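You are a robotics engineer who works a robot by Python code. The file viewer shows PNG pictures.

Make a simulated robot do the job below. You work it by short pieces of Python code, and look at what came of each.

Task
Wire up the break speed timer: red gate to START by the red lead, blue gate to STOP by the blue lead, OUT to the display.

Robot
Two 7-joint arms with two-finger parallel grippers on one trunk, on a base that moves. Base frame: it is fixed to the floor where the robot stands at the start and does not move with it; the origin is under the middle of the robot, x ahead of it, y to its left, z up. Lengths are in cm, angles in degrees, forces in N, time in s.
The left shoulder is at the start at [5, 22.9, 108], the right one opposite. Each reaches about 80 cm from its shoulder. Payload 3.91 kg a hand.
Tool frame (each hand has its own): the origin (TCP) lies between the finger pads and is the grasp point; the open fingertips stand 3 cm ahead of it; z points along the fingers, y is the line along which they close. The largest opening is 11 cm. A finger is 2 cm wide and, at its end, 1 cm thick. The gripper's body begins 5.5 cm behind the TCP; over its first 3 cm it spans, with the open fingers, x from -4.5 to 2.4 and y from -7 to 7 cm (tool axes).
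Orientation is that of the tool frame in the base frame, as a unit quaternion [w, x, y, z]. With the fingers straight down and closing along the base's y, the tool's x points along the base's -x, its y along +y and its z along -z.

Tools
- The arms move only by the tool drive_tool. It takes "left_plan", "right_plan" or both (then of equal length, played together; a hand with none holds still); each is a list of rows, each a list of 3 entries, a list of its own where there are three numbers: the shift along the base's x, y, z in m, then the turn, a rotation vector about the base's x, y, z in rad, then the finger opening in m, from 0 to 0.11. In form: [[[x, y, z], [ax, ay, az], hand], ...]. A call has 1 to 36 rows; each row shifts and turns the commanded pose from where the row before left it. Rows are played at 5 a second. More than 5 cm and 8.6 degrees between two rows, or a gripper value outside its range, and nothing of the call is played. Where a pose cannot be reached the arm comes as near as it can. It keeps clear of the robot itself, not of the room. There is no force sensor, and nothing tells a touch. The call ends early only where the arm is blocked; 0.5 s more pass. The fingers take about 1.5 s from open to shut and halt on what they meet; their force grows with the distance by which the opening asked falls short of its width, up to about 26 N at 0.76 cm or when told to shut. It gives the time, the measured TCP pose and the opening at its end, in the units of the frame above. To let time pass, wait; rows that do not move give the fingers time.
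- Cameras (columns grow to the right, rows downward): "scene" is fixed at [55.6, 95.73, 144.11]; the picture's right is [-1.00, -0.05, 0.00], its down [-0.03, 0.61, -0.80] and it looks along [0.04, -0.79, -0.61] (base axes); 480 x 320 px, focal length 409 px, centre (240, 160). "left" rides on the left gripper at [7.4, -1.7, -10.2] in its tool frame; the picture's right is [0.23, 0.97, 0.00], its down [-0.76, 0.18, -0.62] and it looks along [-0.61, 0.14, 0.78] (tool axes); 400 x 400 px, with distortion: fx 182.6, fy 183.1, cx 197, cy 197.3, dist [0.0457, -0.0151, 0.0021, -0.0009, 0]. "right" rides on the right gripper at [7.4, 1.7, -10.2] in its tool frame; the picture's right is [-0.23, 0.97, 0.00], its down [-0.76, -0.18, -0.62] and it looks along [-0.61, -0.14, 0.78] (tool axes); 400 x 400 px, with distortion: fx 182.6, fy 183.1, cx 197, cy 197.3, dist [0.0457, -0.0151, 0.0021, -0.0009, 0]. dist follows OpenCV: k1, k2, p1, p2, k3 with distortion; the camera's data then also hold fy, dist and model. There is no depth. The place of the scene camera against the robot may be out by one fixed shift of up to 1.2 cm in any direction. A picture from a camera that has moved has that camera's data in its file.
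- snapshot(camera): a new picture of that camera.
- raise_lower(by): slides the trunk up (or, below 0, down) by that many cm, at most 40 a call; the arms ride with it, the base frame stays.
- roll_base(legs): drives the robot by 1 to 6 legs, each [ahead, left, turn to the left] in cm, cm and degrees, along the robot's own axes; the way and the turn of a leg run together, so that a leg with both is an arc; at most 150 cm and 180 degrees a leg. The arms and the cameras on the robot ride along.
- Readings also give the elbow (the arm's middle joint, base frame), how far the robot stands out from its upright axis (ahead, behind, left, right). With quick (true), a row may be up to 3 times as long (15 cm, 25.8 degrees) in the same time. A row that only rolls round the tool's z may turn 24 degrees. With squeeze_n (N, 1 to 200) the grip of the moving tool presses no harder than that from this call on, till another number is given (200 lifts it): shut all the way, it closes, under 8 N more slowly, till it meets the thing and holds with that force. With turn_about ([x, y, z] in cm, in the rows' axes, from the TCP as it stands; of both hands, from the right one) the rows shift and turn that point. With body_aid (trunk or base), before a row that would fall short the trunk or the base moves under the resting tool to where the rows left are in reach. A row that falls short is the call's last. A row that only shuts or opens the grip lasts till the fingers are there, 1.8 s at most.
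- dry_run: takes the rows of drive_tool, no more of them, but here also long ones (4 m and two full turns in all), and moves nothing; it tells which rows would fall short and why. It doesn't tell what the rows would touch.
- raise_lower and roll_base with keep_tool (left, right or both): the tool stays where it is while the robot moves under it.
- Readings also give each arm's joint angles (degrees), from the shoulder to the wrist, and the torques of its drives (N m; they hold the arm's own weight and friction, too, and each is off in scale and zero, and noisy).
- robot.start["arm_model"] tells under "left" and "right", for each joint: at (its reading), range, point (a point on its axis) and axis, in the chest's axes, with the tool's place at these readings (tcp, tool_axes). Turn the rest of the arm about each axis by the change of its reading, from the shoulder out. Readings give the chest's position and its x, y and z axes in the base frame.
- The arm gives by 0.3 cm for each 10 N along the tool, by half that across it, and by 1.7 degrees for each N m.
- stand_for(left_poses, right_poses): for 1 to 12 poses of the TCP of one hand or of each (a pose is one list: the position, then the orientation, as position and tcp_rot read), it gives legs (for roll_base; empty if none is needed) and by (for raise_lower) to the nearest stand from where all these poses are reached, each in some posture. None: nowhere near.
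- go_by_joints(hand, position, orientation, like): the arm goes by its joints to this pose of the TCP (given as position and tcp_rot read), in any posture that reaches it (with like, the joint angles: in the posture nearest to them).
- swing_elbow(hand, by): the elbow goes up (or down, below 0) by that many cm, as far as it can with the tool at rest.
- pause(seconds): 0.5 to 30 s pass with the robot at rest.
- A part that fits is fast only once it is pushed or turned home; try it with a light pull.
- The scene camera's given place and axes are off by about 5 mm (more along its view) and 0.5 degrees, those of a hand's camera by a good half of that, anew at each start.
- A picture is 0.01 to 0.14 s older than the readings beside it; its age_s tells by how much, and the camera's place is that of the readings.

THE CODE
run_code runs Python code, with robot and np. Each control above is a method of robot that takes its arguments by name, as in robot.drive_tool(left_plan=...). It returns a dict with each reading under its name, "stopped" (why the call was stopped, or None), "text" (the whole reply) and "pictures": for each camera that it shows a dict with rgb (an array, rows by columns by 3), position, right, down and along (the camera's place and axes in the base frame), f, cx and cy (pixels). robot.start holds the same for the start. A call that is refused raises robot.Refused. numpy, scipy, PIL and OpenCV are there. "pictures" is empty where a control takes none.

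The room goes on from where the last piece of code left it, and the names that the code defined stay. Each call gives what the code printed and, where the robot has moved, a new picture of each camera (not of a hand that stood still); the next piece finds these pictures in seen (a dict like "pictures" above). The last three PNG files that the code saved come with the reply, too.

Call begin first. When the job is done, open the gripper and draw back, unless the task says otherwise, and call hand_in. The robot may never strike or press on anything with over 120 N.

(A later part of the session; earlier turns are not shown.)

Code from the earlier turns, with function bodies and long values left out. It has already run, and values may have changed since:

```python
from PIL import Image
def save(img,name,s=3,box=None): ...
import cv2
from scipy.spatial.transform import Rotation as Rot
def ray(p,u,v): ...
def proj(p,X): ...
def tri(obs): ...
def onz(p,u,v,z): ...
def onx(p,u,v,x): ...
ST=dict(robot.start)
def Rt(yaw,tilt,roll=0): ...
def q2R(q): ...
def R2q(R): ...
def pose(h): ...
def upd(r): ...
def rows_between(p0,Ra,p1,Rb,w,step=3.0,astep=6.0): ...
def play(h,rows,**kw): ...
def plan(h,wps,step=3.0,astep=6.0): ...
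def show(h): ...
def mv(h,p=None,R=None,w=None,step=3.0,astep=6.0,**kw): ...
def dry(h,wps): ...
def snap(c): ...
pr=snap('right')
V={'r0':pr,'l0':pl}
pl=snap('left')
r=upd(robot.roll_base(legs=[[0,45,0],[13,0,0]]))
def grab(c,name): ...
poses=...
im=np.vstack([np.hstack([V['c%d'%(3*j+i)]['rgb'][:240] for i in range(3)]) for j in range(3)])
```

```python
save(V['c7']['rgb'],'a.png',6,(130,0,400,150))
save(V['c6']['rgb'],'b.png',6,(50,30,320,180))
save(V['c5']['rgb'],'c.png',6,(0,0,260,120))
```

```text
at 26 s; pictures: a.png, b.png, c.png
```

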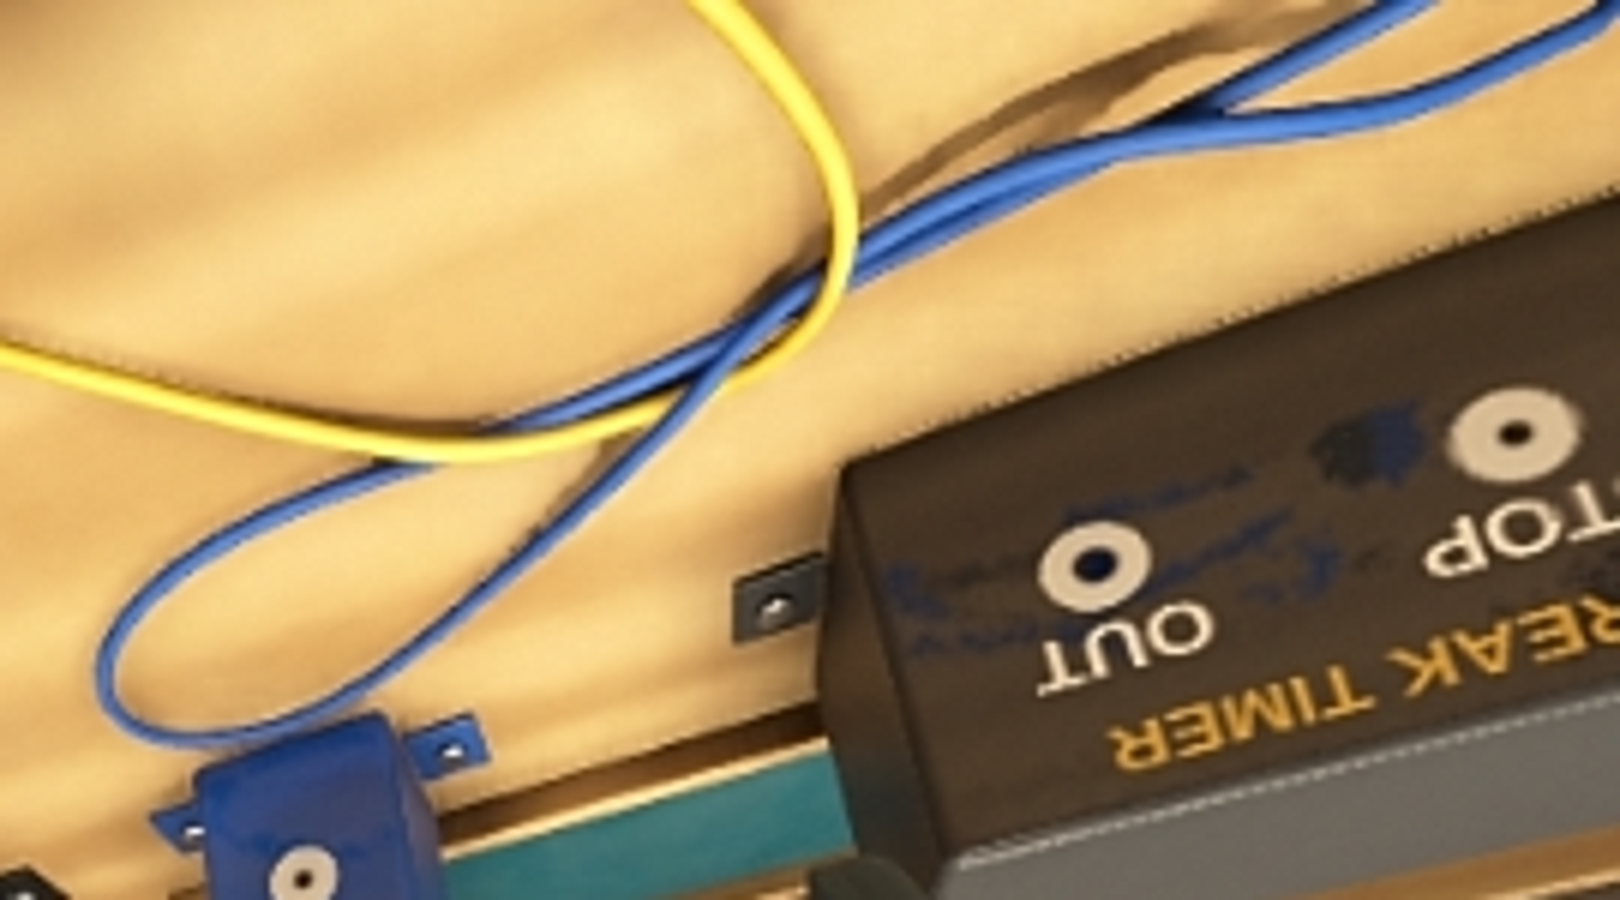

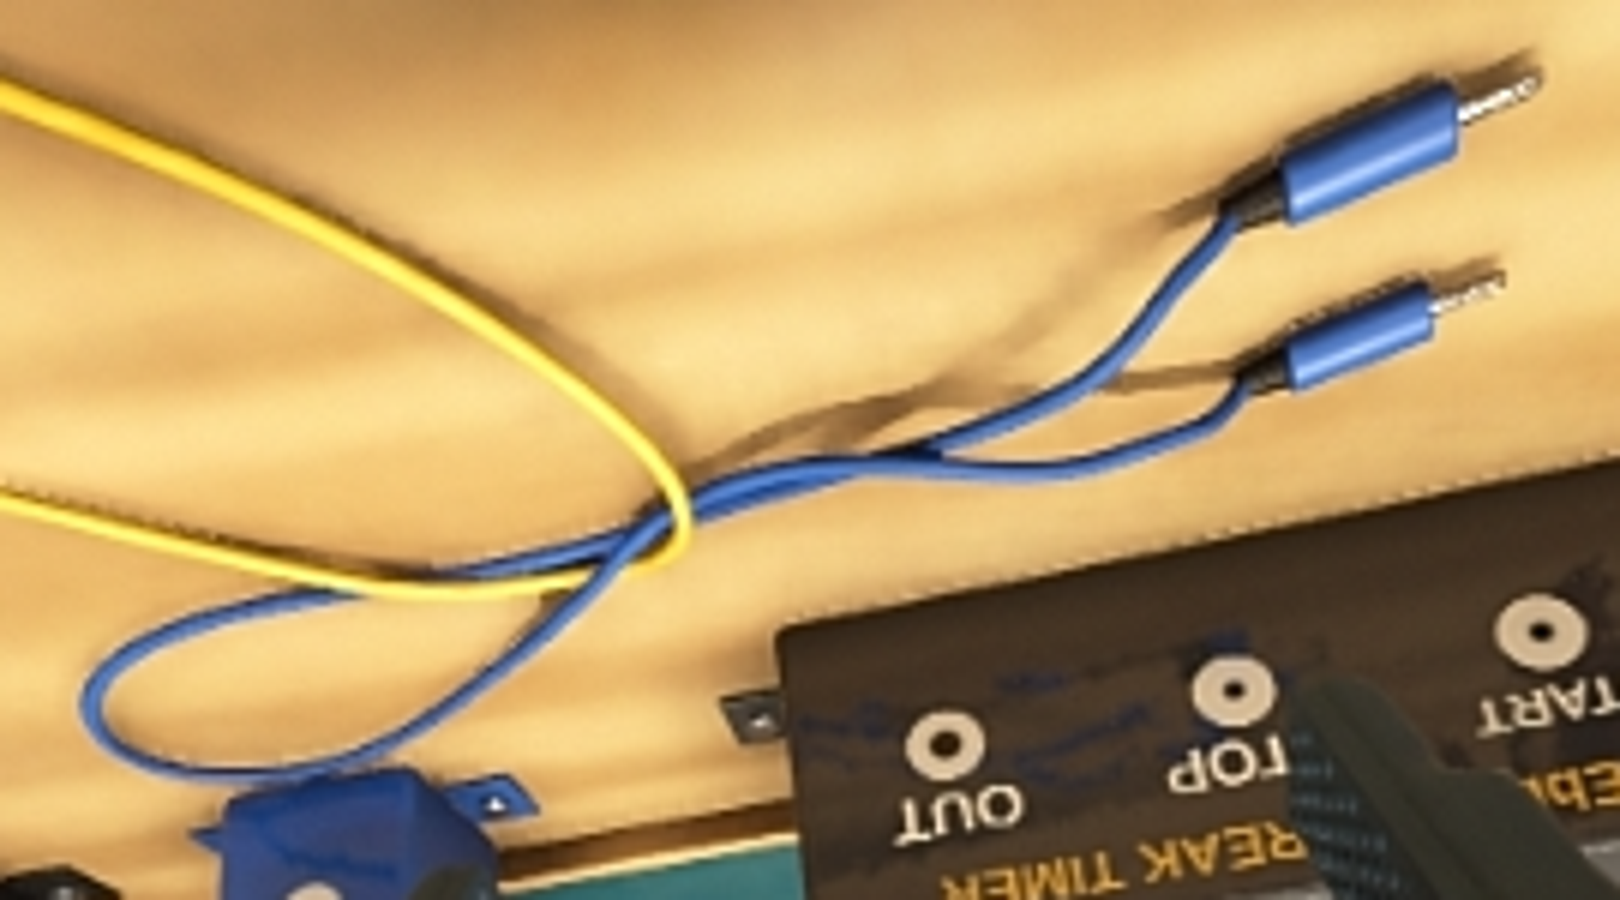

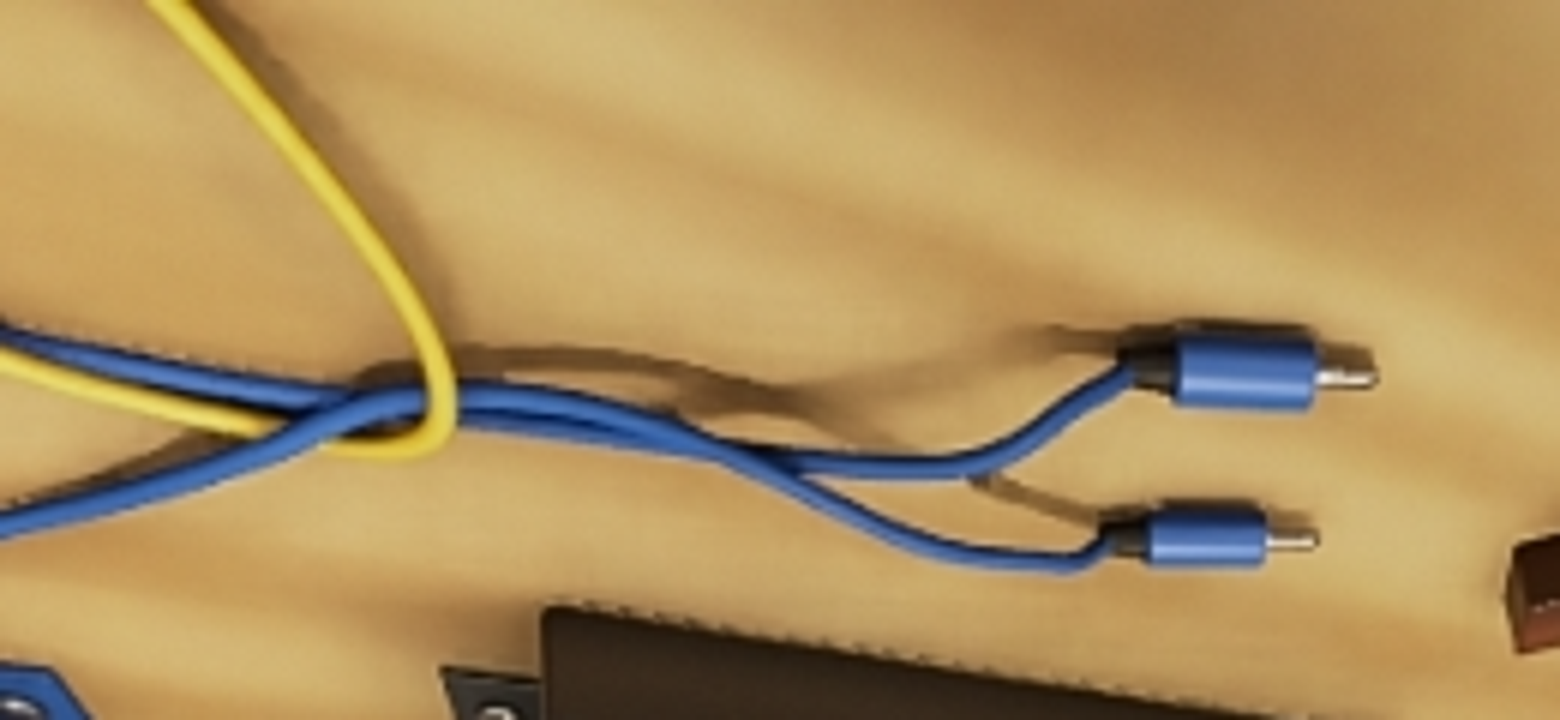

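```python
from scipy import ndimage as ndi
from scipy.optimize import least_squares
def g(i,u,v): # from the mosaic
    return (V['c%d'%i],u/1.4-400*(i%3),v/1.4-240*(i//3))
SK={'RG':tri([g(0,400,144),g(1,930,163),g(2,1431,222),g(3,403,496),g(4,1036,540)]),
'START':tri([g(0,277,156),g(1,772,180),g(2,1269,237),g(3,245,555),g(4,860,554),g(5,1423,534),g(6,430,860)]),
'STOP':tri([g(0,230,165),g(1,713,191),g(2,1210,246),g(4,794,566),g(5,1366,529),g(7,1095,772)]),
'OUT':tri([g(0,185,174),g(1,656,202),g(5,1295,522),g(6,290,887),g(7,997,803)]),
'BG':tri([g(0,85,207),g(4,594,614),g(6,142,927),g(7,813,876),g(8,1358,923)]),
'IN':tri([g(7,674,915),(V['r0'],445/3,354/3)])}
for k,v in SK.items(): print(k,v)
SK={k:v[0] for k,v in SK.items()}
def rectify(p,C,yaw=-4,half=1.8,res=0.04):
    a=np.radians(yaw);e1=np.array([np.sin(a),-np.cos(a),0]);e2=np.array([0,0,-1.])
    s=np.arange(-half,half+1e-6,res);A,B=np.meshgrid(s,s)
    X=C+A[...,None]*e1+B[...,None]*e2
    uv=proj(p,X.reshape(-1,3)).reshape(len(s),len(s),2).astype(np.float32)
    return cv2.remap(p['rgb'],uv[...,0],uv[...,1],cv2.INTER_CUBIC),X,uv
tiles=[]
for k in SK:
    tiles.append(np.hstack([rectify(V[n],SK[k])[0] for n in ['r0']+['c%d'%i for i in range(9)]]))
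save(np.vstack(tiles),'a.png',1.6)
```

```text
RG (array([82.59, 52.68, 80.62]), [0.21, 0.06, 0.14, 0.17, 0.21])
START (array([78.58, 34.61, 80.5 ]), [0.29, 0.13, 0.09, 0.23, 0.22, 0.11, 0.17])
STOP (array([78.39, 27.63, 80.3 ]), [0.16, 0.1, 0.16, 0.16, 0.17, 0.16])
OUT (array([78.1 , 20.59, 80.3 ]), [0.07, 0.06, 0.19, 0.06, 0.09])
BG (array([79.89,  1.8 , 80.26]), [0.15, 0.23, 0.14, 0.04, 0.25])
IN (array([ 78.38, -18.04,  80.48]), [0.14, 0.14])
at 26 s; pictures: a.png
```

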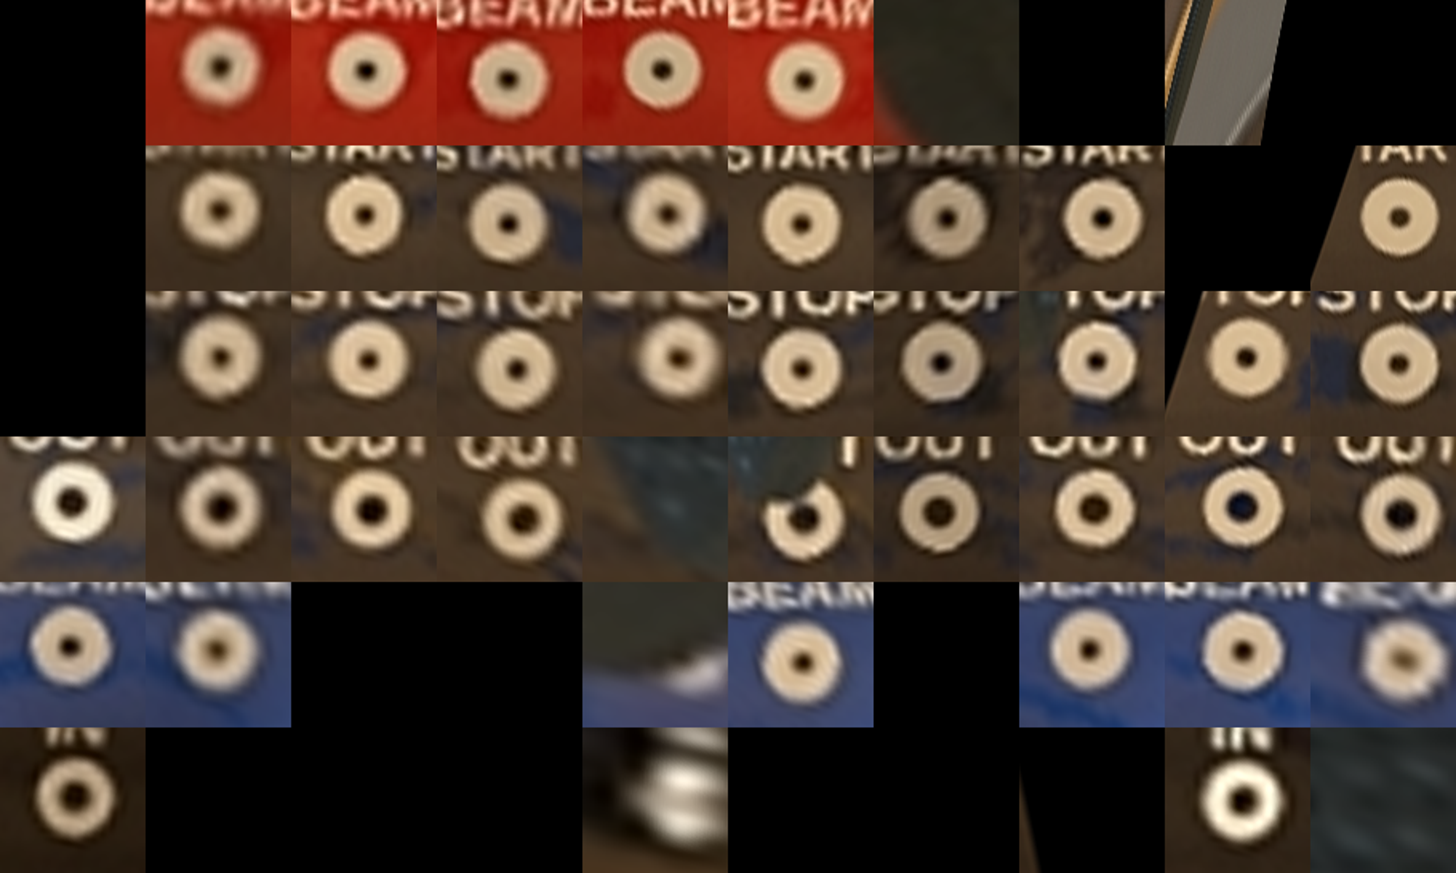

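```python
from scipy.special import erf
HOLE={'RG':.22,'START':.22,'STOP':.22,'BG':.22,'OUT':.36,'IN':.36}
def ringfit(p,C,k,yaw=-4,mask=None):
    t,X,uv=rectify(p,C,yaw)
    if uv[45,45].min()<8 or uv[45,45].max()>392: return None
    I=t[...,1].astype(float) if k!='BG' else t[...,0].astype(float)
    s=np.arange(-1.8,1.8+1e-6,0.04);A,B=np.meshgrid(s,s)
    m=np.hypot(A,B)<1.45
    if mask is not None: m&=mask(A,B)
    def f(q):
        r=np.hypot(A[m]-q[0],B[m]-q[1])
        o=.5*(1-erf((r-q[2])/q[4]));h=.5*(1-erf((r-q[3])/q[4]))
        return q[5]+(q[6]-q[5])*o+(q[7]-q[6])*h-I[m]
    r=least_squares(f,[0,0,1,HOLE[k],.12,50,190,30],loss='soft_l1',f_scale=8)
    q=r.x;a=np.radians(yaw)
    P=C+q[0]*np.array([np.sin(a),-np.cos(a),0])+q[1]*np.array([0,0,-1.])
    ok=abs(q[2]-1)<.1 and q[6]-q[5]>60 and np.sqrt(np.mean(r.fun**2))<16
    return (proj(p,P),q,np.sqrt(np.mean(r.fun**2)),P) if ok else None
OBS=[]
for n in ['r0']+['c%d'%i for i in range(9)]:
    if n=='r0': continue
    for k in SK:
        if (n,k) in [('c4','OUT')]: continue
        o=ringfit(V[n],SK[k],k)
        if o: OBS.append((n,k,o[0])); print(n,k,o[0],o[1][:5],round(o[2],1))
p=V['c1']; print(p['R'].T@(p['position']-p['tcp']), p['R'].T@np.array([p['right'],p['down'],p['along']]).T)
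p=V['c5']; print(p['R'].T@(p['position']-p['tcp']), np.round(p['R'].T@np.array([p['right'],p['down'],p['along']]).T,4).tolist())
```

```text
c0 RG [284.87 102.82] [ 0.06 -0.16  0.93  0.23  0.17] 6.1
c0 START [197.13 110.98] [ 0.03 -0.21  0.93  0.27  0.16] 6.6
c0 STOP [163.96 117.78] [ 0.06 -0.18  0.96  0.23  0.16] 6.6
c0 OUT [131.61 124.22] [ 0.08 -0.04  0.95  0.39  0.18] 9.3
c0 BG [ 60.06 147.89] [-0.02 -0.12  0.94  0.27  0.21] 7.6
c1 RG [263.69 116.54] [ 0.06 -0.05  0.94  0.23  0.13] 8.2
c1 START [150.84 128.36] [ 0.01 -0.09  0.94  0.25  0.1 ] 8.6
c1 STOP [108.92 136.58] [ 0.12 -0.11  0.95  0.24  0.13] 7.3
c1 OUT [ 67.89 144.4 ] [0.2  0.01 0.95 0.39 0.13] 14.8
c2 START [106.06 168.66] [-0.04  0.12  0.94  0.24  0.12] 11.1
c3 RG [287.49 114.23] [ 0.18 -0.07  0.95  0.23  0.1 ] 6.8
c3 START [175.08 157.12] [ 0.29 -0.12  0.93  0.25  0.15] 7.6
c3 OUT [132.26 180.99] [-0.28 -0.71  0.96  0.9   0.34] 3.9
c4 START [214.09 156.49] [0.02 0.14 0.95 0.25 0.1 ] 14.5
c5 START [215.73 141.89] [0.03 0.   0.95 0.24 0.12] 9.5
c5 STOP [175.34 138.16] [-0.11 -0.04  0.97  0.26  0.1 ] 12.1
c5 OUT [125.   133.08] [-0.17  0.07  0.96  0.4   0.09] 14.9
c6 START [306.35 134.84] [0.28 0.01 0.95 0.25 0.09] 10.4
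c6 STOP [255.14 144.66] [ 0.13 -0.07  0.95  0.24  0.09] 11.0
c6 OUT [207.11 153.69] [ 0.07 -0.02  0.95  0.39  0.09] 13.2
c6 BG [101.22 182.12] [-0.05 -0.14  0.95  0.23  0.14] 6.1
c7 STOP [381.92  71.96] [ 0.24 -0.16  0.95  0.24  0.1 ] 7.3
c7 OUT [311.95  93.84] [ 0.13 -0.06  0.96  0.39  0.08] 11.9
c7 BG [180.12 146.2 ] [ 0.13 -0.1   0.96  0.25  0.11] 9.2
[  7.43   1.82 -10.28] [[-0.23 -0.76 -0.61]
 [ 0.97 -0.18 -0.14]
 [-0.   -0.62  0.78]]
[  7.44   1.88 -10.42] [[-0.2262, -0.7633, -0.6051], [0.974, -0.1768, -0.1412], [0.0007, -0.6214, 0.7835]]
at 26 s; pictures: none, as the robot has not moved
```

```python
def ringfit(p,C,k,yaw=-3,mask=None,verbose=False):
    a=np.radians(yaw);C=np.array(C,float)
    for it in range(2):
        t,X,uv=rectify(p,C,yaw)
        if uv[45,45].min()<8 or uv[45,45].max()>392 or (C-p['position'])@p['along']<3: return None
        I=t[...,1].astype(float) if k!='BG' else t[...,0].astype(float)
        s=np.arange(-1.8,1.8+1e-6,0.04);A,B=np.meshgrid(s,s)
        m=np.hypot(A,B)<(1.4 if it==0 else 1.2)
        if mask is not None: m&=mask(uv)
        if m.sum()<200: return None
        def f(q):
            r=np.hypot(A[m]-q[0],B[m]-q[1])
            o=.5*(1-erf((r-q[2])/q[4]));h=.5*(1-erf((r-q[3])/q[4]))
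            return q[5]+(q[6]-q[5])*o+(q[7]-q[6])*h-I[m]
        r=least_squares(f,[0,0,.95,HOLE[k],.12,50,190,30],loss='soft_l1',f_scale=8)
        q=r.x
        C=C+q[0]*np.array([np.sin(a),-np.cos(a),0])+q[1]*np.array([0,0,-1.])
    rms=np.sqrt(np.mean(r.fun**2))
    if verbose: print(q,rms)
    ok=abs(q[2]-.95)<.06 and q[6]-q[5]>50 and rms<16 and abs(q[3]-HOLE[k])<.1
    return (proj(p,C),q,rms,C) if ok else None
def addobs(n,keys=None):
    for k in keys or SK:
        o=ringfit(V[n],SK[k],k)
        if o: OBS.append((n,k,o[0]))
OBS=[]
for n in ['r0']+['c%d'%i for i in range(9)]: addobs(n)
print([(n,k) for n,k,_ in OBS])
def camR(p): 
    M=np.array([p['right'],p['down'],p['along']]).T
    U,_,Vt=np.linalg.svd(M);return U@Vt
def adj(p,d):
    R=camR(p);q=dict(p);q['position']=p['position']+R@d[:3]
    R2=R@Rot.from_rotvec(np.radians(d[3:])).as_matrix()
    q['right'],q['down'],q['along']=R2.T;return q
def BA(OBS,PT,sp=.06,sr=.15,spx=.15):
    views=sorted({o[0] for o in OBS});keys=sorted({o[1] for o in OBS});cams=['right','left']
    def un(x): return x[:12].reshape(2,6),x[12:12+3*len(keys)].reshape(-1,3),x[12+3*len(keys):].reshape(-1,6)
    def f(x):
        m,P,D=un(x);r=[]
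        for i,n in enumerate(views):
            c=adj(V[n],m[cams.index(V[n].get('cam','right'))]+D[i]);oo=[o for o in OBS if o[0]==n]
            uv=np.atleast_2d(proj(c,[P[keys.index(o[1])] for o in oo]))
            w=np.array([o[3] if len(o)>3 else spx for o in oo])[:,None]
            r.append(((uv-np.array([o[2] for o in oo]))/w).ravel())
        r.append((m/np.array([.3]*3+[.3]*3)).ravel());r.append((D/np.array([sp]*3+[sr]*3)).ravel())
        return np.concatenate(r)
    x0=np.concatenate([np.zeros(12),np.concatenate([PT[k] for k in keys]),np.zeros(6*len(views))])
    r=least_squares(f,x0,loss='soft_l1',f_scale=2);m,P,D=un(r.x)
    cov=np.linalg.inv(r.jac.T@r.jac);sd=np.sqrt(np.diag(cov))
    print('mount',m,'sd',sd[:12]);print('rms px/sig',np.sqrt(np.mean(r.fun[:2*len(OBS)]**2)),'D rms',np.sqrt((D**2).mean(0)))
    for i,k in enumerate(keys): print(k,P[i],sd[12+3*i:15+3*i])
    return dict(zip(cams,m)),dict(zip(keys,P)),dict(zip(views,D))
MT,PT,DV=BA(OBS,SK)
r=robot.snapshot(camera='right');print(r['text']);print(ST['right_position'],ST['right_tcp_rot'])
```

```text
[('r0', 'OUT'), ('r0', 'BG'), ('r0', 'IN'), ('c0', 'RG'), ('c0', 'START'), ('c0', 'STOP'), ('c0', 'OUT'), ('c0', 'BG'), ('c1', 'RG'), ('c1', 'START'), ('c1', 'STOP'), ('c1', 'OUT'), ('c2', 'RG'), ('c2', 'START'), ('c2', 'STOP'), ('c2', 'OUT'), ('c3', 'RG'), ('c3', 'START'), ('c3', 'STOP'), ('c4', 'RG'), ('c4', 'START'), ('c4', 'STOP'), ('c4', 'BG'), ('c5', 'START'), ('c5', 'STOP'), ('c5', 'OUT'), ('c6', 'START'), ('c6', 'STOP'), ('c6', 'OUT'), ('c6', 'BG'), ('c7', 'STOP'), ('c7', 'OUT'), ('c7', 'BG'), ('c7', 'IN'), ('c8', 'START'), ('c8', 'STOP'), ('c8', 'OUT'), ('c8', 'BG')]
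mount [[ 0.   -0.23 -0.5  -0.06  0.05 -0.09]
 [-0.   -0.   -0.    0.   -0.    0.  ]] sd [0.1  0.25 0.12 0.16 0.14 0.12 0.3  0.3  0.3  0.3  0.3  0.3 ]
rms px/sig 0.17431217476239408 D rms [0.02 0.03 0.02 0.09 0.06 0.07]
BG [79.31  1.94 80.32] [0.15 0.11 0.28]
IN [ 78.   -18.03  80.34] [0.22 0.14 0.29]
OUT [77.48 20.63 80.29] [0.11 0.11 0.27]
RG [82.54 52.89 80.25] [0.16 0.11 0.27]
START [78.37 34.61 80.28] [0.1  0.11 0.27]
STOP [77.91 27.61 80.3 ] [0.1  0.11 0.27]
taken
[66.03, 22.23, 91.97] [0.285, 0.288, 0.909, -0.094]
at 26 s; pictures: none, as the robot has not moved
```

```python
poses=[([68,30,95],Rt(0,62)),([66,34,96],Rt(10,12)),([60,30,96],Rt(45,15)),([52,28,95],Rt(60,20)),([51,23,90],Rt(88,28))]
dry('right',poses)
for i,(p,R) in enumerate(poses):
    mv('right',p,R); grab('right','d%d'%i)
im=np.vstack([np.hstack([V['d%d'%min(4,3*j+i)]['rgb'][:240] for i in range(3)]) for j in range(2)])
save(im,'a.png',1.4)
```

```text
right hand would fall short: row 10, 11 (row 10: joint 7 at its end (1 is at the shoulder); short by 3.5 cm and 15.0 degrees; another posture of the arm reaches the last pose; with body_aid the robot looks for a place from which the rows are in reach)
right [68.09 29.97 94.96] z [ 0.88  0.01 -0.47] y [-0.01  1.   -0.  ] w 10.97 J [94.7, 43.6, -103.4, 119.0, -155.8, 71.7, -87.9] elb [41.94, 1.79, 109.42] t 27.8
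right [65.91 34.04 96.18] z [ 0.2   0.04 -0.98] y [-0.17  0.99  0.  ] w 10.97 J [102.1, 29.5, -95.2, 89.9, -88.5, 83.2, -129.4] elb [45.35, 8.18, 113.84] t 30.0
right [60.08 30.01 95.9 ] z [ 0.19  0.18 -0.96] y [-0.71  0.71 -0.  ] w 10.97 J [100.0, 45.8, -91.3, 107.6, -86.2, 79.1, -162.7] elb [40.68, 1.31, 112.24] t 31.7
right [52.02 27.93 95.2 ] z [ 0.17  0.3  -0.94] y [-0.86  0.51  0.  ] w 10.97 J [78.5, 58.4, -66.6, 126.2, -89.2, 84.6, -172.6] elb [35.78, -3.61, 105.41] t 33.2
right [52.06 28.   95.01] z [ 0.17  0.3  -0.94] y [-0.86  0.51  0.  ] w 10.97 J [78.7, 58.3, -66.7, 126.2, -89.1, 84.7, -172.6] elb [35.74, -3.76, 105.05] t 33.6
at 34 s; pictures: scene, right, a.png
```

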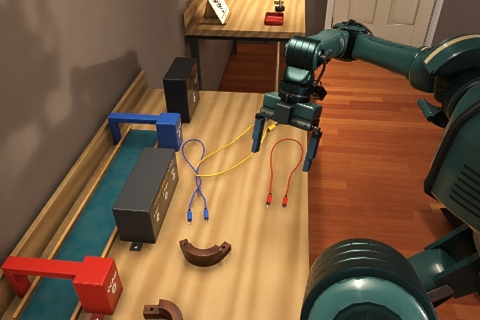

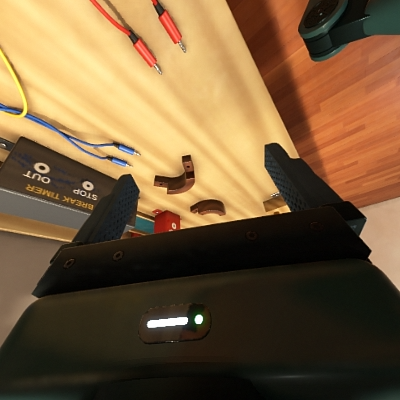

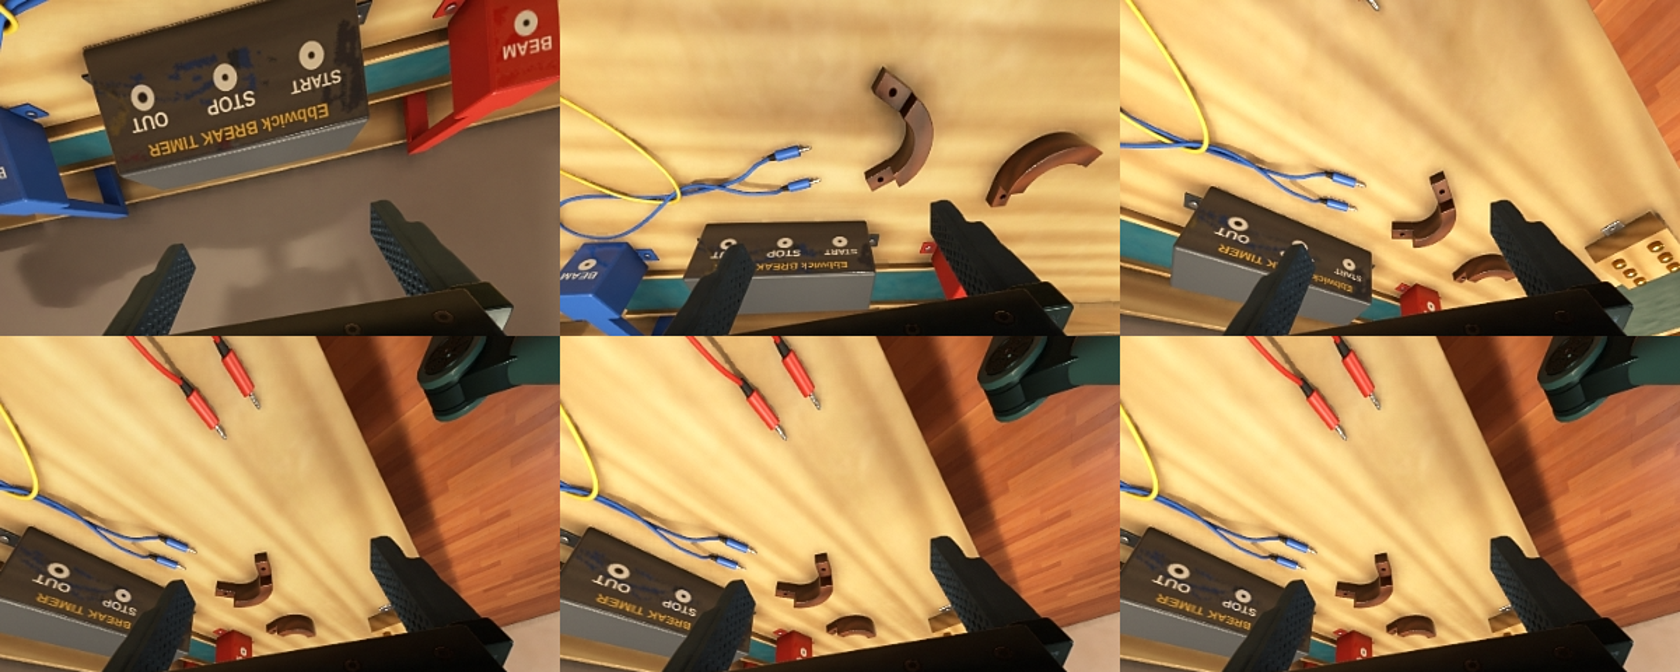

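```python
mv('right',[56,26,104],Rt(30,25))
J=ST['right_joint angles']
like=[J[0],J[1],J[2],J[3],J[4]+180,-J[5],J[6]+180]
print(like)
try:
    r=upd(robot.go_by_joints(hand='right',position=[56,26,104],orientation=R2q(Rt(30,25)),like=like))
except robot.Refused as e: print('refused',e)
show('right')
dry('right',[([51,23,90],Rt(88,28)),([51,23,79],Rt(88,28)),([55,25,92],Rt(60,28)),([75,52,88],Rt(-3,28)),([78,53,83],Rt(-3,28))])
```

```text
right [ 55.98  25.76 103.95] z [ 0.37  0.21 -0.91] y [-0.5   0.87  0.  ] w 10.97 J [89.2, 55.6, -61.9, 120.7, -90.6, 93.2, -145.2] elb [36.84, -2.58, 108.72] t 35.0
[89.2, 55.6, -61.9, 120.7, 89.4, -93.2, 34.80000000000001]
right [ 55.98  26.07 104.01] z [ 0.37  0.21 -0.91] y [-0.5   0.87  0.  ] w 10.97 J [85.9, 54.8, -59.1, 121.3, 87.4, -94.4, 34.9] elb [37.22, -2.57, 108.63] t 40.0
every row is in reach
at 40 s; pictures: scene, right
```

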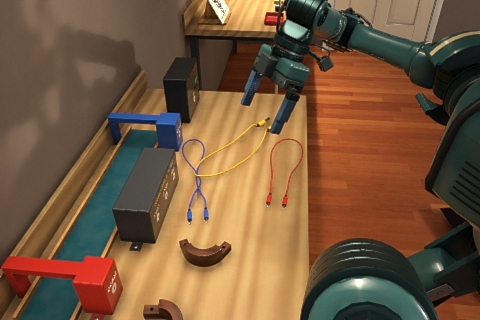

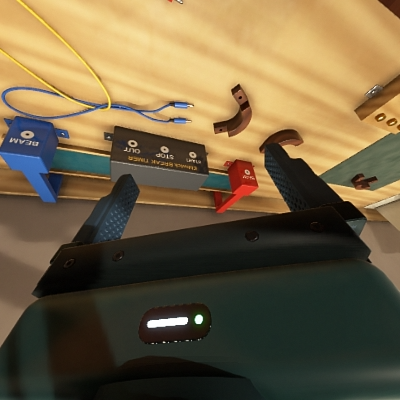

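```python
grab('right','e0')
for i,(p,R) in enumerate([([57,22,92],Rt(65,22)),([52,20,90],Rt(88,28)),([49,18,86],Rt(100,25))]):
    mv('right',p,R); grab('right','e%d'%(i+1))
for n in ['d0','d1','d2','d3','e0','e1','e2','e3']: 
    for k in SK:
        o=ringfit(adj(V[n],MT['right']),PT[k],k)
        if o: OBS.append((n,k,o[0]))
print([(n,k) for n,k,_ in OBS[38:]])
MT,PT,DV=BA(OBS,PT,sp=.03,sr=.08,spx=.08)
im=np.hstack([V['e%d'%i]['rgb'][:240] for i in (1,2,3)])
save(im,'a.png',1.4)
```

```text
right [56.93 21.89 91.91] z [ 0.15  0.34 -0.93] y [-0.91  0.42  0.  ] w 10.97 J [68.1, 62.9, -61.0, 114.0, 91.1, -81.5, -16.8] elb [33.02, -5.22, 103.31] t 41.6
right [52.13 19.95 90.16] z [ 0.02  0.47 -0.88] y [-1.    0.04 -0.01] w 10.97 J [60.1, 72.4, -58.4, 116.9, 103.6, -76.7, -47.4] elb [28.27, -7.36, 103.73] t 42.7
right [49.05 17.98 85.89] z [-0.07  0.42 -0.91] y [-0.99 -0.17  0.  ] w 10.97 J [55.0, 75.6, -60.8, 118.0, 102.6, -77.4, -62.2] elb [26.33, -7.95, 103.79] t 43.8
[('d0', 'RG'), ('d0', 'START'), ('d0', 'STOP'), ('d0', 'OUT'), ('d1', 'START'), ('d1', 'STOP'), ('d1', 'BG'), ('d2', 'RG'), ('d2', 'START'), ('d2', 'OUT'), ('d3', 'STOP'), ('d3', 'OUT'), ('e0', 'RG'), ('e0', 'START'), ('e0', 'STOP'), ('e0', 'OUT'), ('e0', 'BG'), ('e1', 'START'), ('e1', 'OUT'), ('e2', 'START'), ('e2', 'STOP'), ('e3', 'START')]
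mount [[ 0.06 -0.02 -0.51 -0.13  0.11  0.01]
 [ 0.    0.    0.    0.   -0.    0.  ]] sd [0.05 0.06 0.04 0.06 0.07 0.05 0.3  0.3  0.3  0.3  0.3  0.3 ]
rms px/sig 0.43296180203746737 D rms [0.02 0.03 0.03 0.1  0.1  0.1 ]
BG [79.43  2.   80.54] [0.05 0.04 0.07]
IN [ 78.18 -18.04  80.51] [0.1  0.06 0.08]
OUT [77.57 20.7  80.55] [0.03 0.04 0.07]
RG [82.5  52.94 80.6 ] [0.07 0.05 0.08]
START [78.42 34.68 80.56] [0.04 0.05 0.07]
STOP [77.99 27.69 80.56] [0.03 0.05 0.07]
at 44 s; pictures: scene, right, a.png
```

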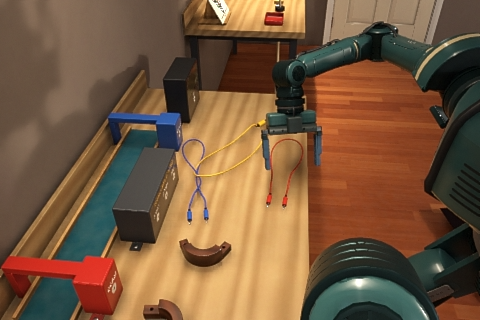

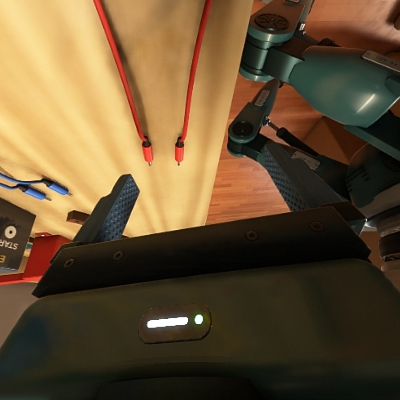

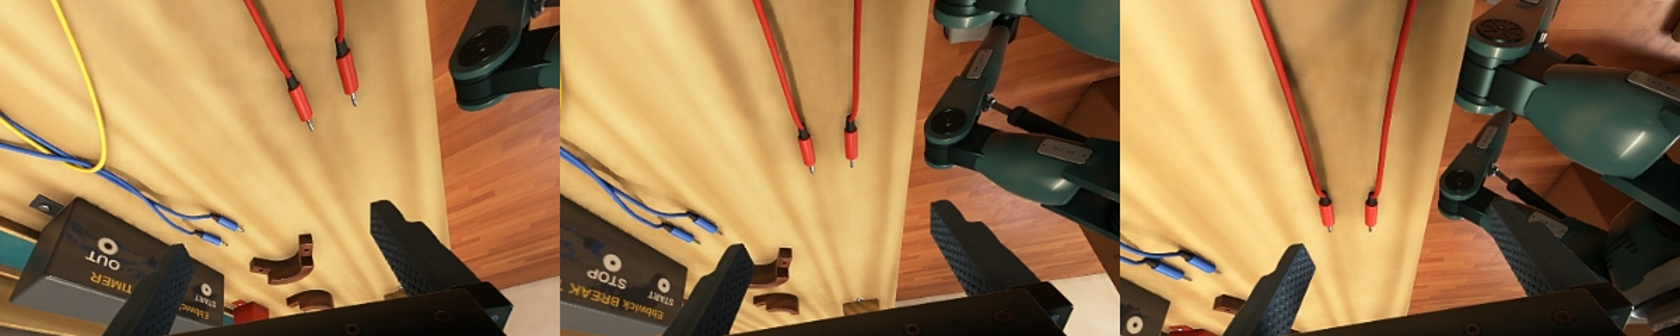

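```python
def cam(n):
    p=V[n]; return adj(p,MT[p['cam']]) if p.get('cam') in MT else p
def crop(p,X,half=30,s=8):
    u,v=proj(p,X) if len(X)==3 else X
    u0,v0=int(round(u))-half,int(round(v))-half
    im=Image.fromarray(p['rgb']).crop((u0,v0,u0+2*half,v0+2*half)).resize((2*half*s,2*half*s),Image.BICUBIC)
    return np.array(im),(u0,v0)
ts=[crop(cam(n),[52,23.3,76.5],35,7) for n in ['d3','e1','e2','e3']]
print([t[1] for t in ts])
save(np.vstack([np.hstack([t[0] for t in ts[:2]]),np.hstack([t[0] for t in ts[2:]])]),'a.png',1.2)
```

```text
[(116, -4), (193, 19), (157, 62), (130, 111)]
at 44 s; pictures: a.png
```

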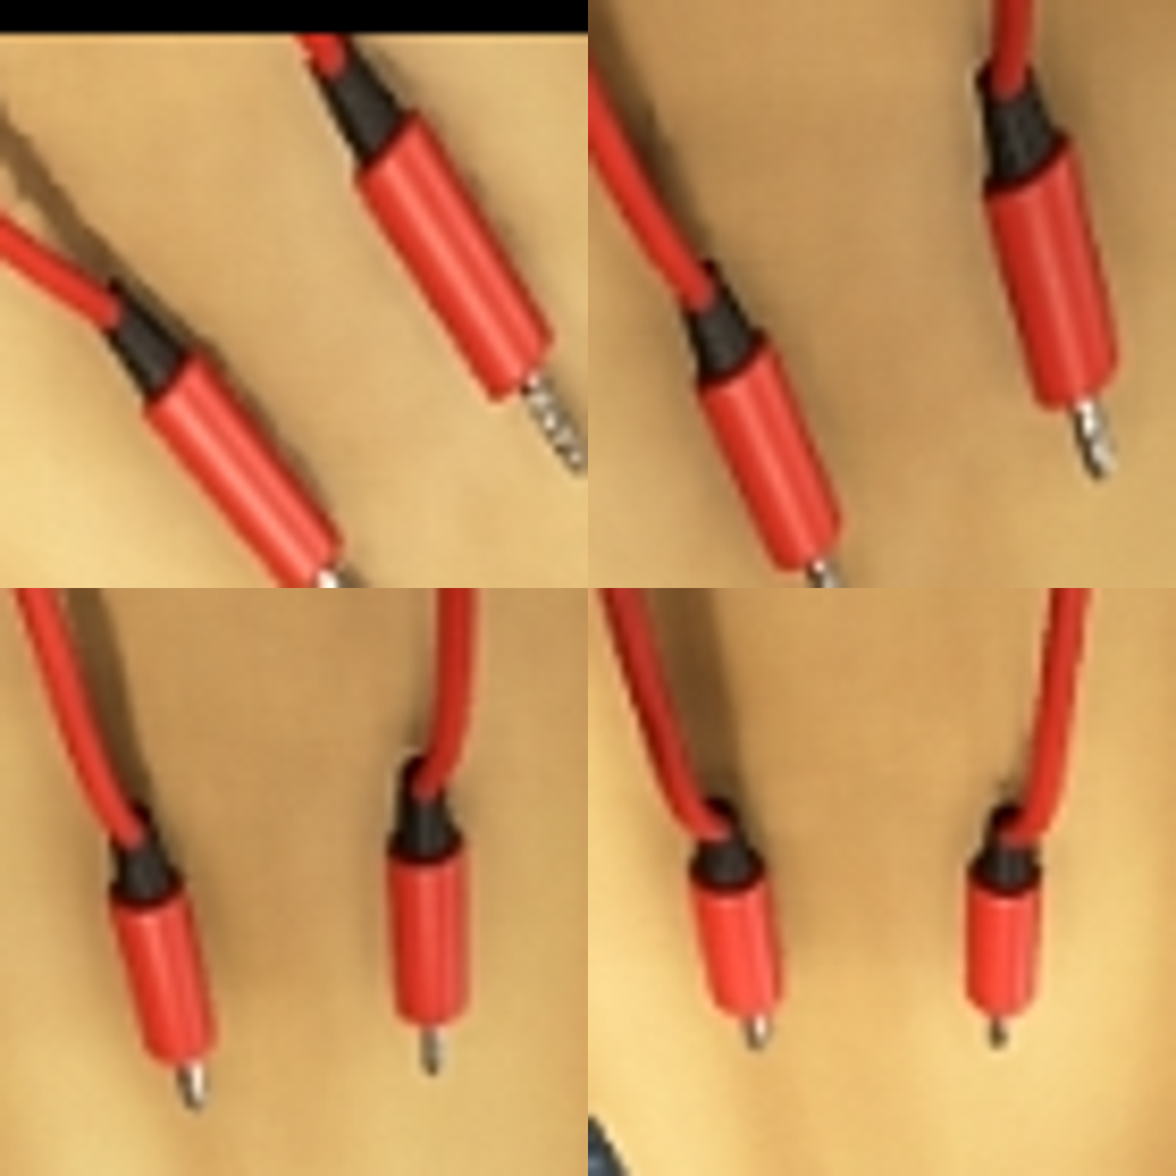

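```python
def rays(p,uv):
    K=np.array([[p['f'],0,p['cx']],[0,p.get('fy',p['f']),p['cy']],[0,0,1]])
    xy=cv2.undistortPointsIter(uv.reshape(-1,1,2).astype(float),K,np.array(p.get('dist',np.zeros(5)),float),None,None,(3,30,1e-9))[:,0]
    d=np.c_[xy,np.ones(len(xy))]@camR(p).T
    return d/np.linalg.norm(d,axis=1)[:,None]
def axis(yaw,pitch):
    y,t=np.radians([yaw,pitch]);return np.array([np.cos(y)*np.cos(t),np.sin(y)*np.cos(t),np.sin(t)])
def lateral(o,D,C,a,r,L,px):
    # soft coverage of the visible side wall of a cylinder
    w=o-C;wa=w@a;wp=w-wa*a;Da=D@a;Dp=D-Da[:,None]*a
    n2=(Dp**2).sum(1);t0=-(Dp@wp)/n2
    dist=np.linalg.norm(wp+t0[:,None]*Dp,axis=1)
    t=t0-np.sqrt(np.clip(r*r-dist**2,0,None)/n2)
    s=wa+t*Da
    e=px*np.linalg.norm(w)
    c1=np.clip((r-dist)/e+.5,0,1);c2=np.clip((L/2-np.abs(s))*np.sqrt(n2)/e+.5,0,1)
    return c1*c2
def cmask(rgb,col):
    I=rgb.astype(float);R_,G,B=I[...,0],I[...,1],I[...,2]
    if col=='red': return np.clip(((R_-G)/(R_+40)-.27)/.22,0,1)
    if col=='blue': return np.clip(((B-R_)/(B+R_+60)+.08)/.3,0,1)*np.clip((B-45)/40,0,1)
    if col=='yellow': return np.clip(((G-B)/(G+40)-.40)/.17,0,1)
def fitplug(views,C,yaw,pitch,col,r=.55,L=2.6,free_size=False,fixz=None,pin=1.4,name='a.png',blur=None,valid=None,fixpitch=False,sc=6):
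    data=[];SS=3
    for i,p in enumerate(views):
        u,v=proj(p,C);half=int(max(10,p['f']*(L/2+1.2)/((C-p['position'])@p['along'])))
        u0,u1=max(0,int(u)-half),min(p['rgb'].shape[1],int(u)+half);v0,v1=max(0,int(v)-half),min(p['rgb'].shape[0],int(v)+half)
        U,Vv=np.meshgrid(u0+(np.arange((u1-u0)*SS)+.5)/SS-.5,v0+(np.arange((v1-v0)*SS)+.5)/SS-.5)
        M=cmask(p['rgb'][v0:v1,u0:u1],col)
        wt=np.ones_like(M) if valid is None or valid[i] is None else valid[i][v0:v1,u0:u1]
        data.append((p,rays(p,np.stack([U,Vv],-1)),U.shape,M,wt))
    def un(x): return np.array([x[0],x[1],x[2] if fixz is None else fixz]),axis(x[3]*10,pitch if fixpitch else x[4]*10),(x[5] if free_size else r),(x[6] if free_size else L)
    def f(x,bl):
        Cc,a,rr,LL=un(x);res=[]
        for p,D,sh,M,wt in data:
            c=lateral(p['position'],D,Cc,a,rr,LL,1/p['f']/SS*1.5).reshape(sh[0]//SS,SS,sh[1]//SS,SS).mean((1,3))
            c=ndi.gaussian_filter(c,0.8 if p.get('cam')=='left' else 0.45)
            d=(c-M)*wt
            res.append((ndi.gaussian_filter(d,bl) if bl else d).ravel())
        res.append(1e-3*(x-x0))
        return np.concatenate(res)
    x0=np.array([*C,yaw/10,pitch/10,r,L],float);x=x0.copy()
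    for bl in (2.5,0):
        x=x0+least_squares(lambda d:f(x0+d-1,bl),x-x0+1,diff_step=5e-3,loss='soft_l1',f_scale=.3,max_nfev=40).x-1
    Cc,a,rr,LL=un(x)
    out=dict(C=Cc,a=a,r=rr,L=LL,yaw=x[3]*10,pitch=pitch if fixpitch else x[4]*10,tip=Cc+a*(LL/2+pin),pin=pin)
    print({k:np.round(v,2).tolist() for k,v in out.items()})
    if name: overlay(views,out,name)
    return out
def overlay(views,o,name,extra=[],size=480):
    ts=[]
    a=o['a'];e1=np.cross(a,[0,0,1]);e1/=np.linalg.norm(e1);e2=np.cross(a,e1);th=np.linspace(0,2*np.pi,25)[:,None]
    for p in views:
        half=int(max(12,p['f']*(o['L']/2+o['pin']+.8)/((o['C']-p['position'])@p['along'])));s=max(2,size//(2*half))
        t,(u0,v0)=crop(p,o['C']+a*.5,half,s);t=t.copy()
        T=lambda X:((np.atleast_2d(proj(p,X))-[u0,v0]+.5)*s*16).astype(np.int32)
        for sg in(-1,1): cv2.polylines(t,[T(o['C']+sg*a*o['L']/2+o['r']*(np.cos(th)*e1+np.sin(th)*e2))],True,(0,255,0),1,cv2.LINE_AA,4)
        cv2.circle(t,tuple(int(z) for z in T(o['tip'])[0]),40,(0,255,255),1,cv2.LINE_AA,4)
        for X in extra: cv2.circle(t,tuple(int(z) for z in T(X)[0]),40,(255,0,255),1,cv2.LINE_AA,4)
        ts.append(cv2.resize(t,(size,size),interpolation=cv2.INTER_LINEAR))
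    while len(ts)>3 and len(ts)%3: ts.append(np.zeros_like(ts[0]))
    save(np.vstack([np.hstack(ts[i:i+3]) for i in range(0,len(ts),3)]),name,1)
vs=[cam(n) for n in ['d3','e1','e2','e3']]
def cc(i,u,v): return (vs[i],ts[i][1][0]+(u-588*(i%2))/8.4-.5,ts[i][1][1]+(v-588*(i//2))/8.4-.5)
C1=tri([cc(0,245,478),cc(1,772,460),cc(2,163,980),cc(3,738,950)]);C2=tri([cc(0,455,258),cc(1,1052,280),cc(2,430,940),cc(3,1003,950)]);print(C1,C2)
RP1=fitplug(vs,C1[0],88,0,'red',free_size=True,name='a.png')
RP2=fitplug(vs,C2[0],88,0,'red',free_size=True,name='b.png')
```

```text
(array([54.11, 23.77, 76.97]), [0.14, 0.1, 0.09, 0.16]) (array([50.33, 24.29, 77.  ]), [0.13, 0.06, 0.04, 0.15])
{'C': [54.13, 23.83, 76.47], 'a': [0.15, 0.99, 0.06], 'r': 0.57, 'L': 2.67, 'yaw': 81.22, 'pitch': 3.56, 'tip': [54.55, 26.53, 76.64], 'pin': 1.4}
{'C': [50.3, 24.38, 76.52], 'a': [0.15, 0.99, 0.06], 'r': 0.55, 'L': 2.65, 'yaw': 81.52, 'pitch': 3.48, 'tip': [50.7, 27.07, 76.68], 'pin': 1.4}
at 44 s; pictures: a.png, b.png
```

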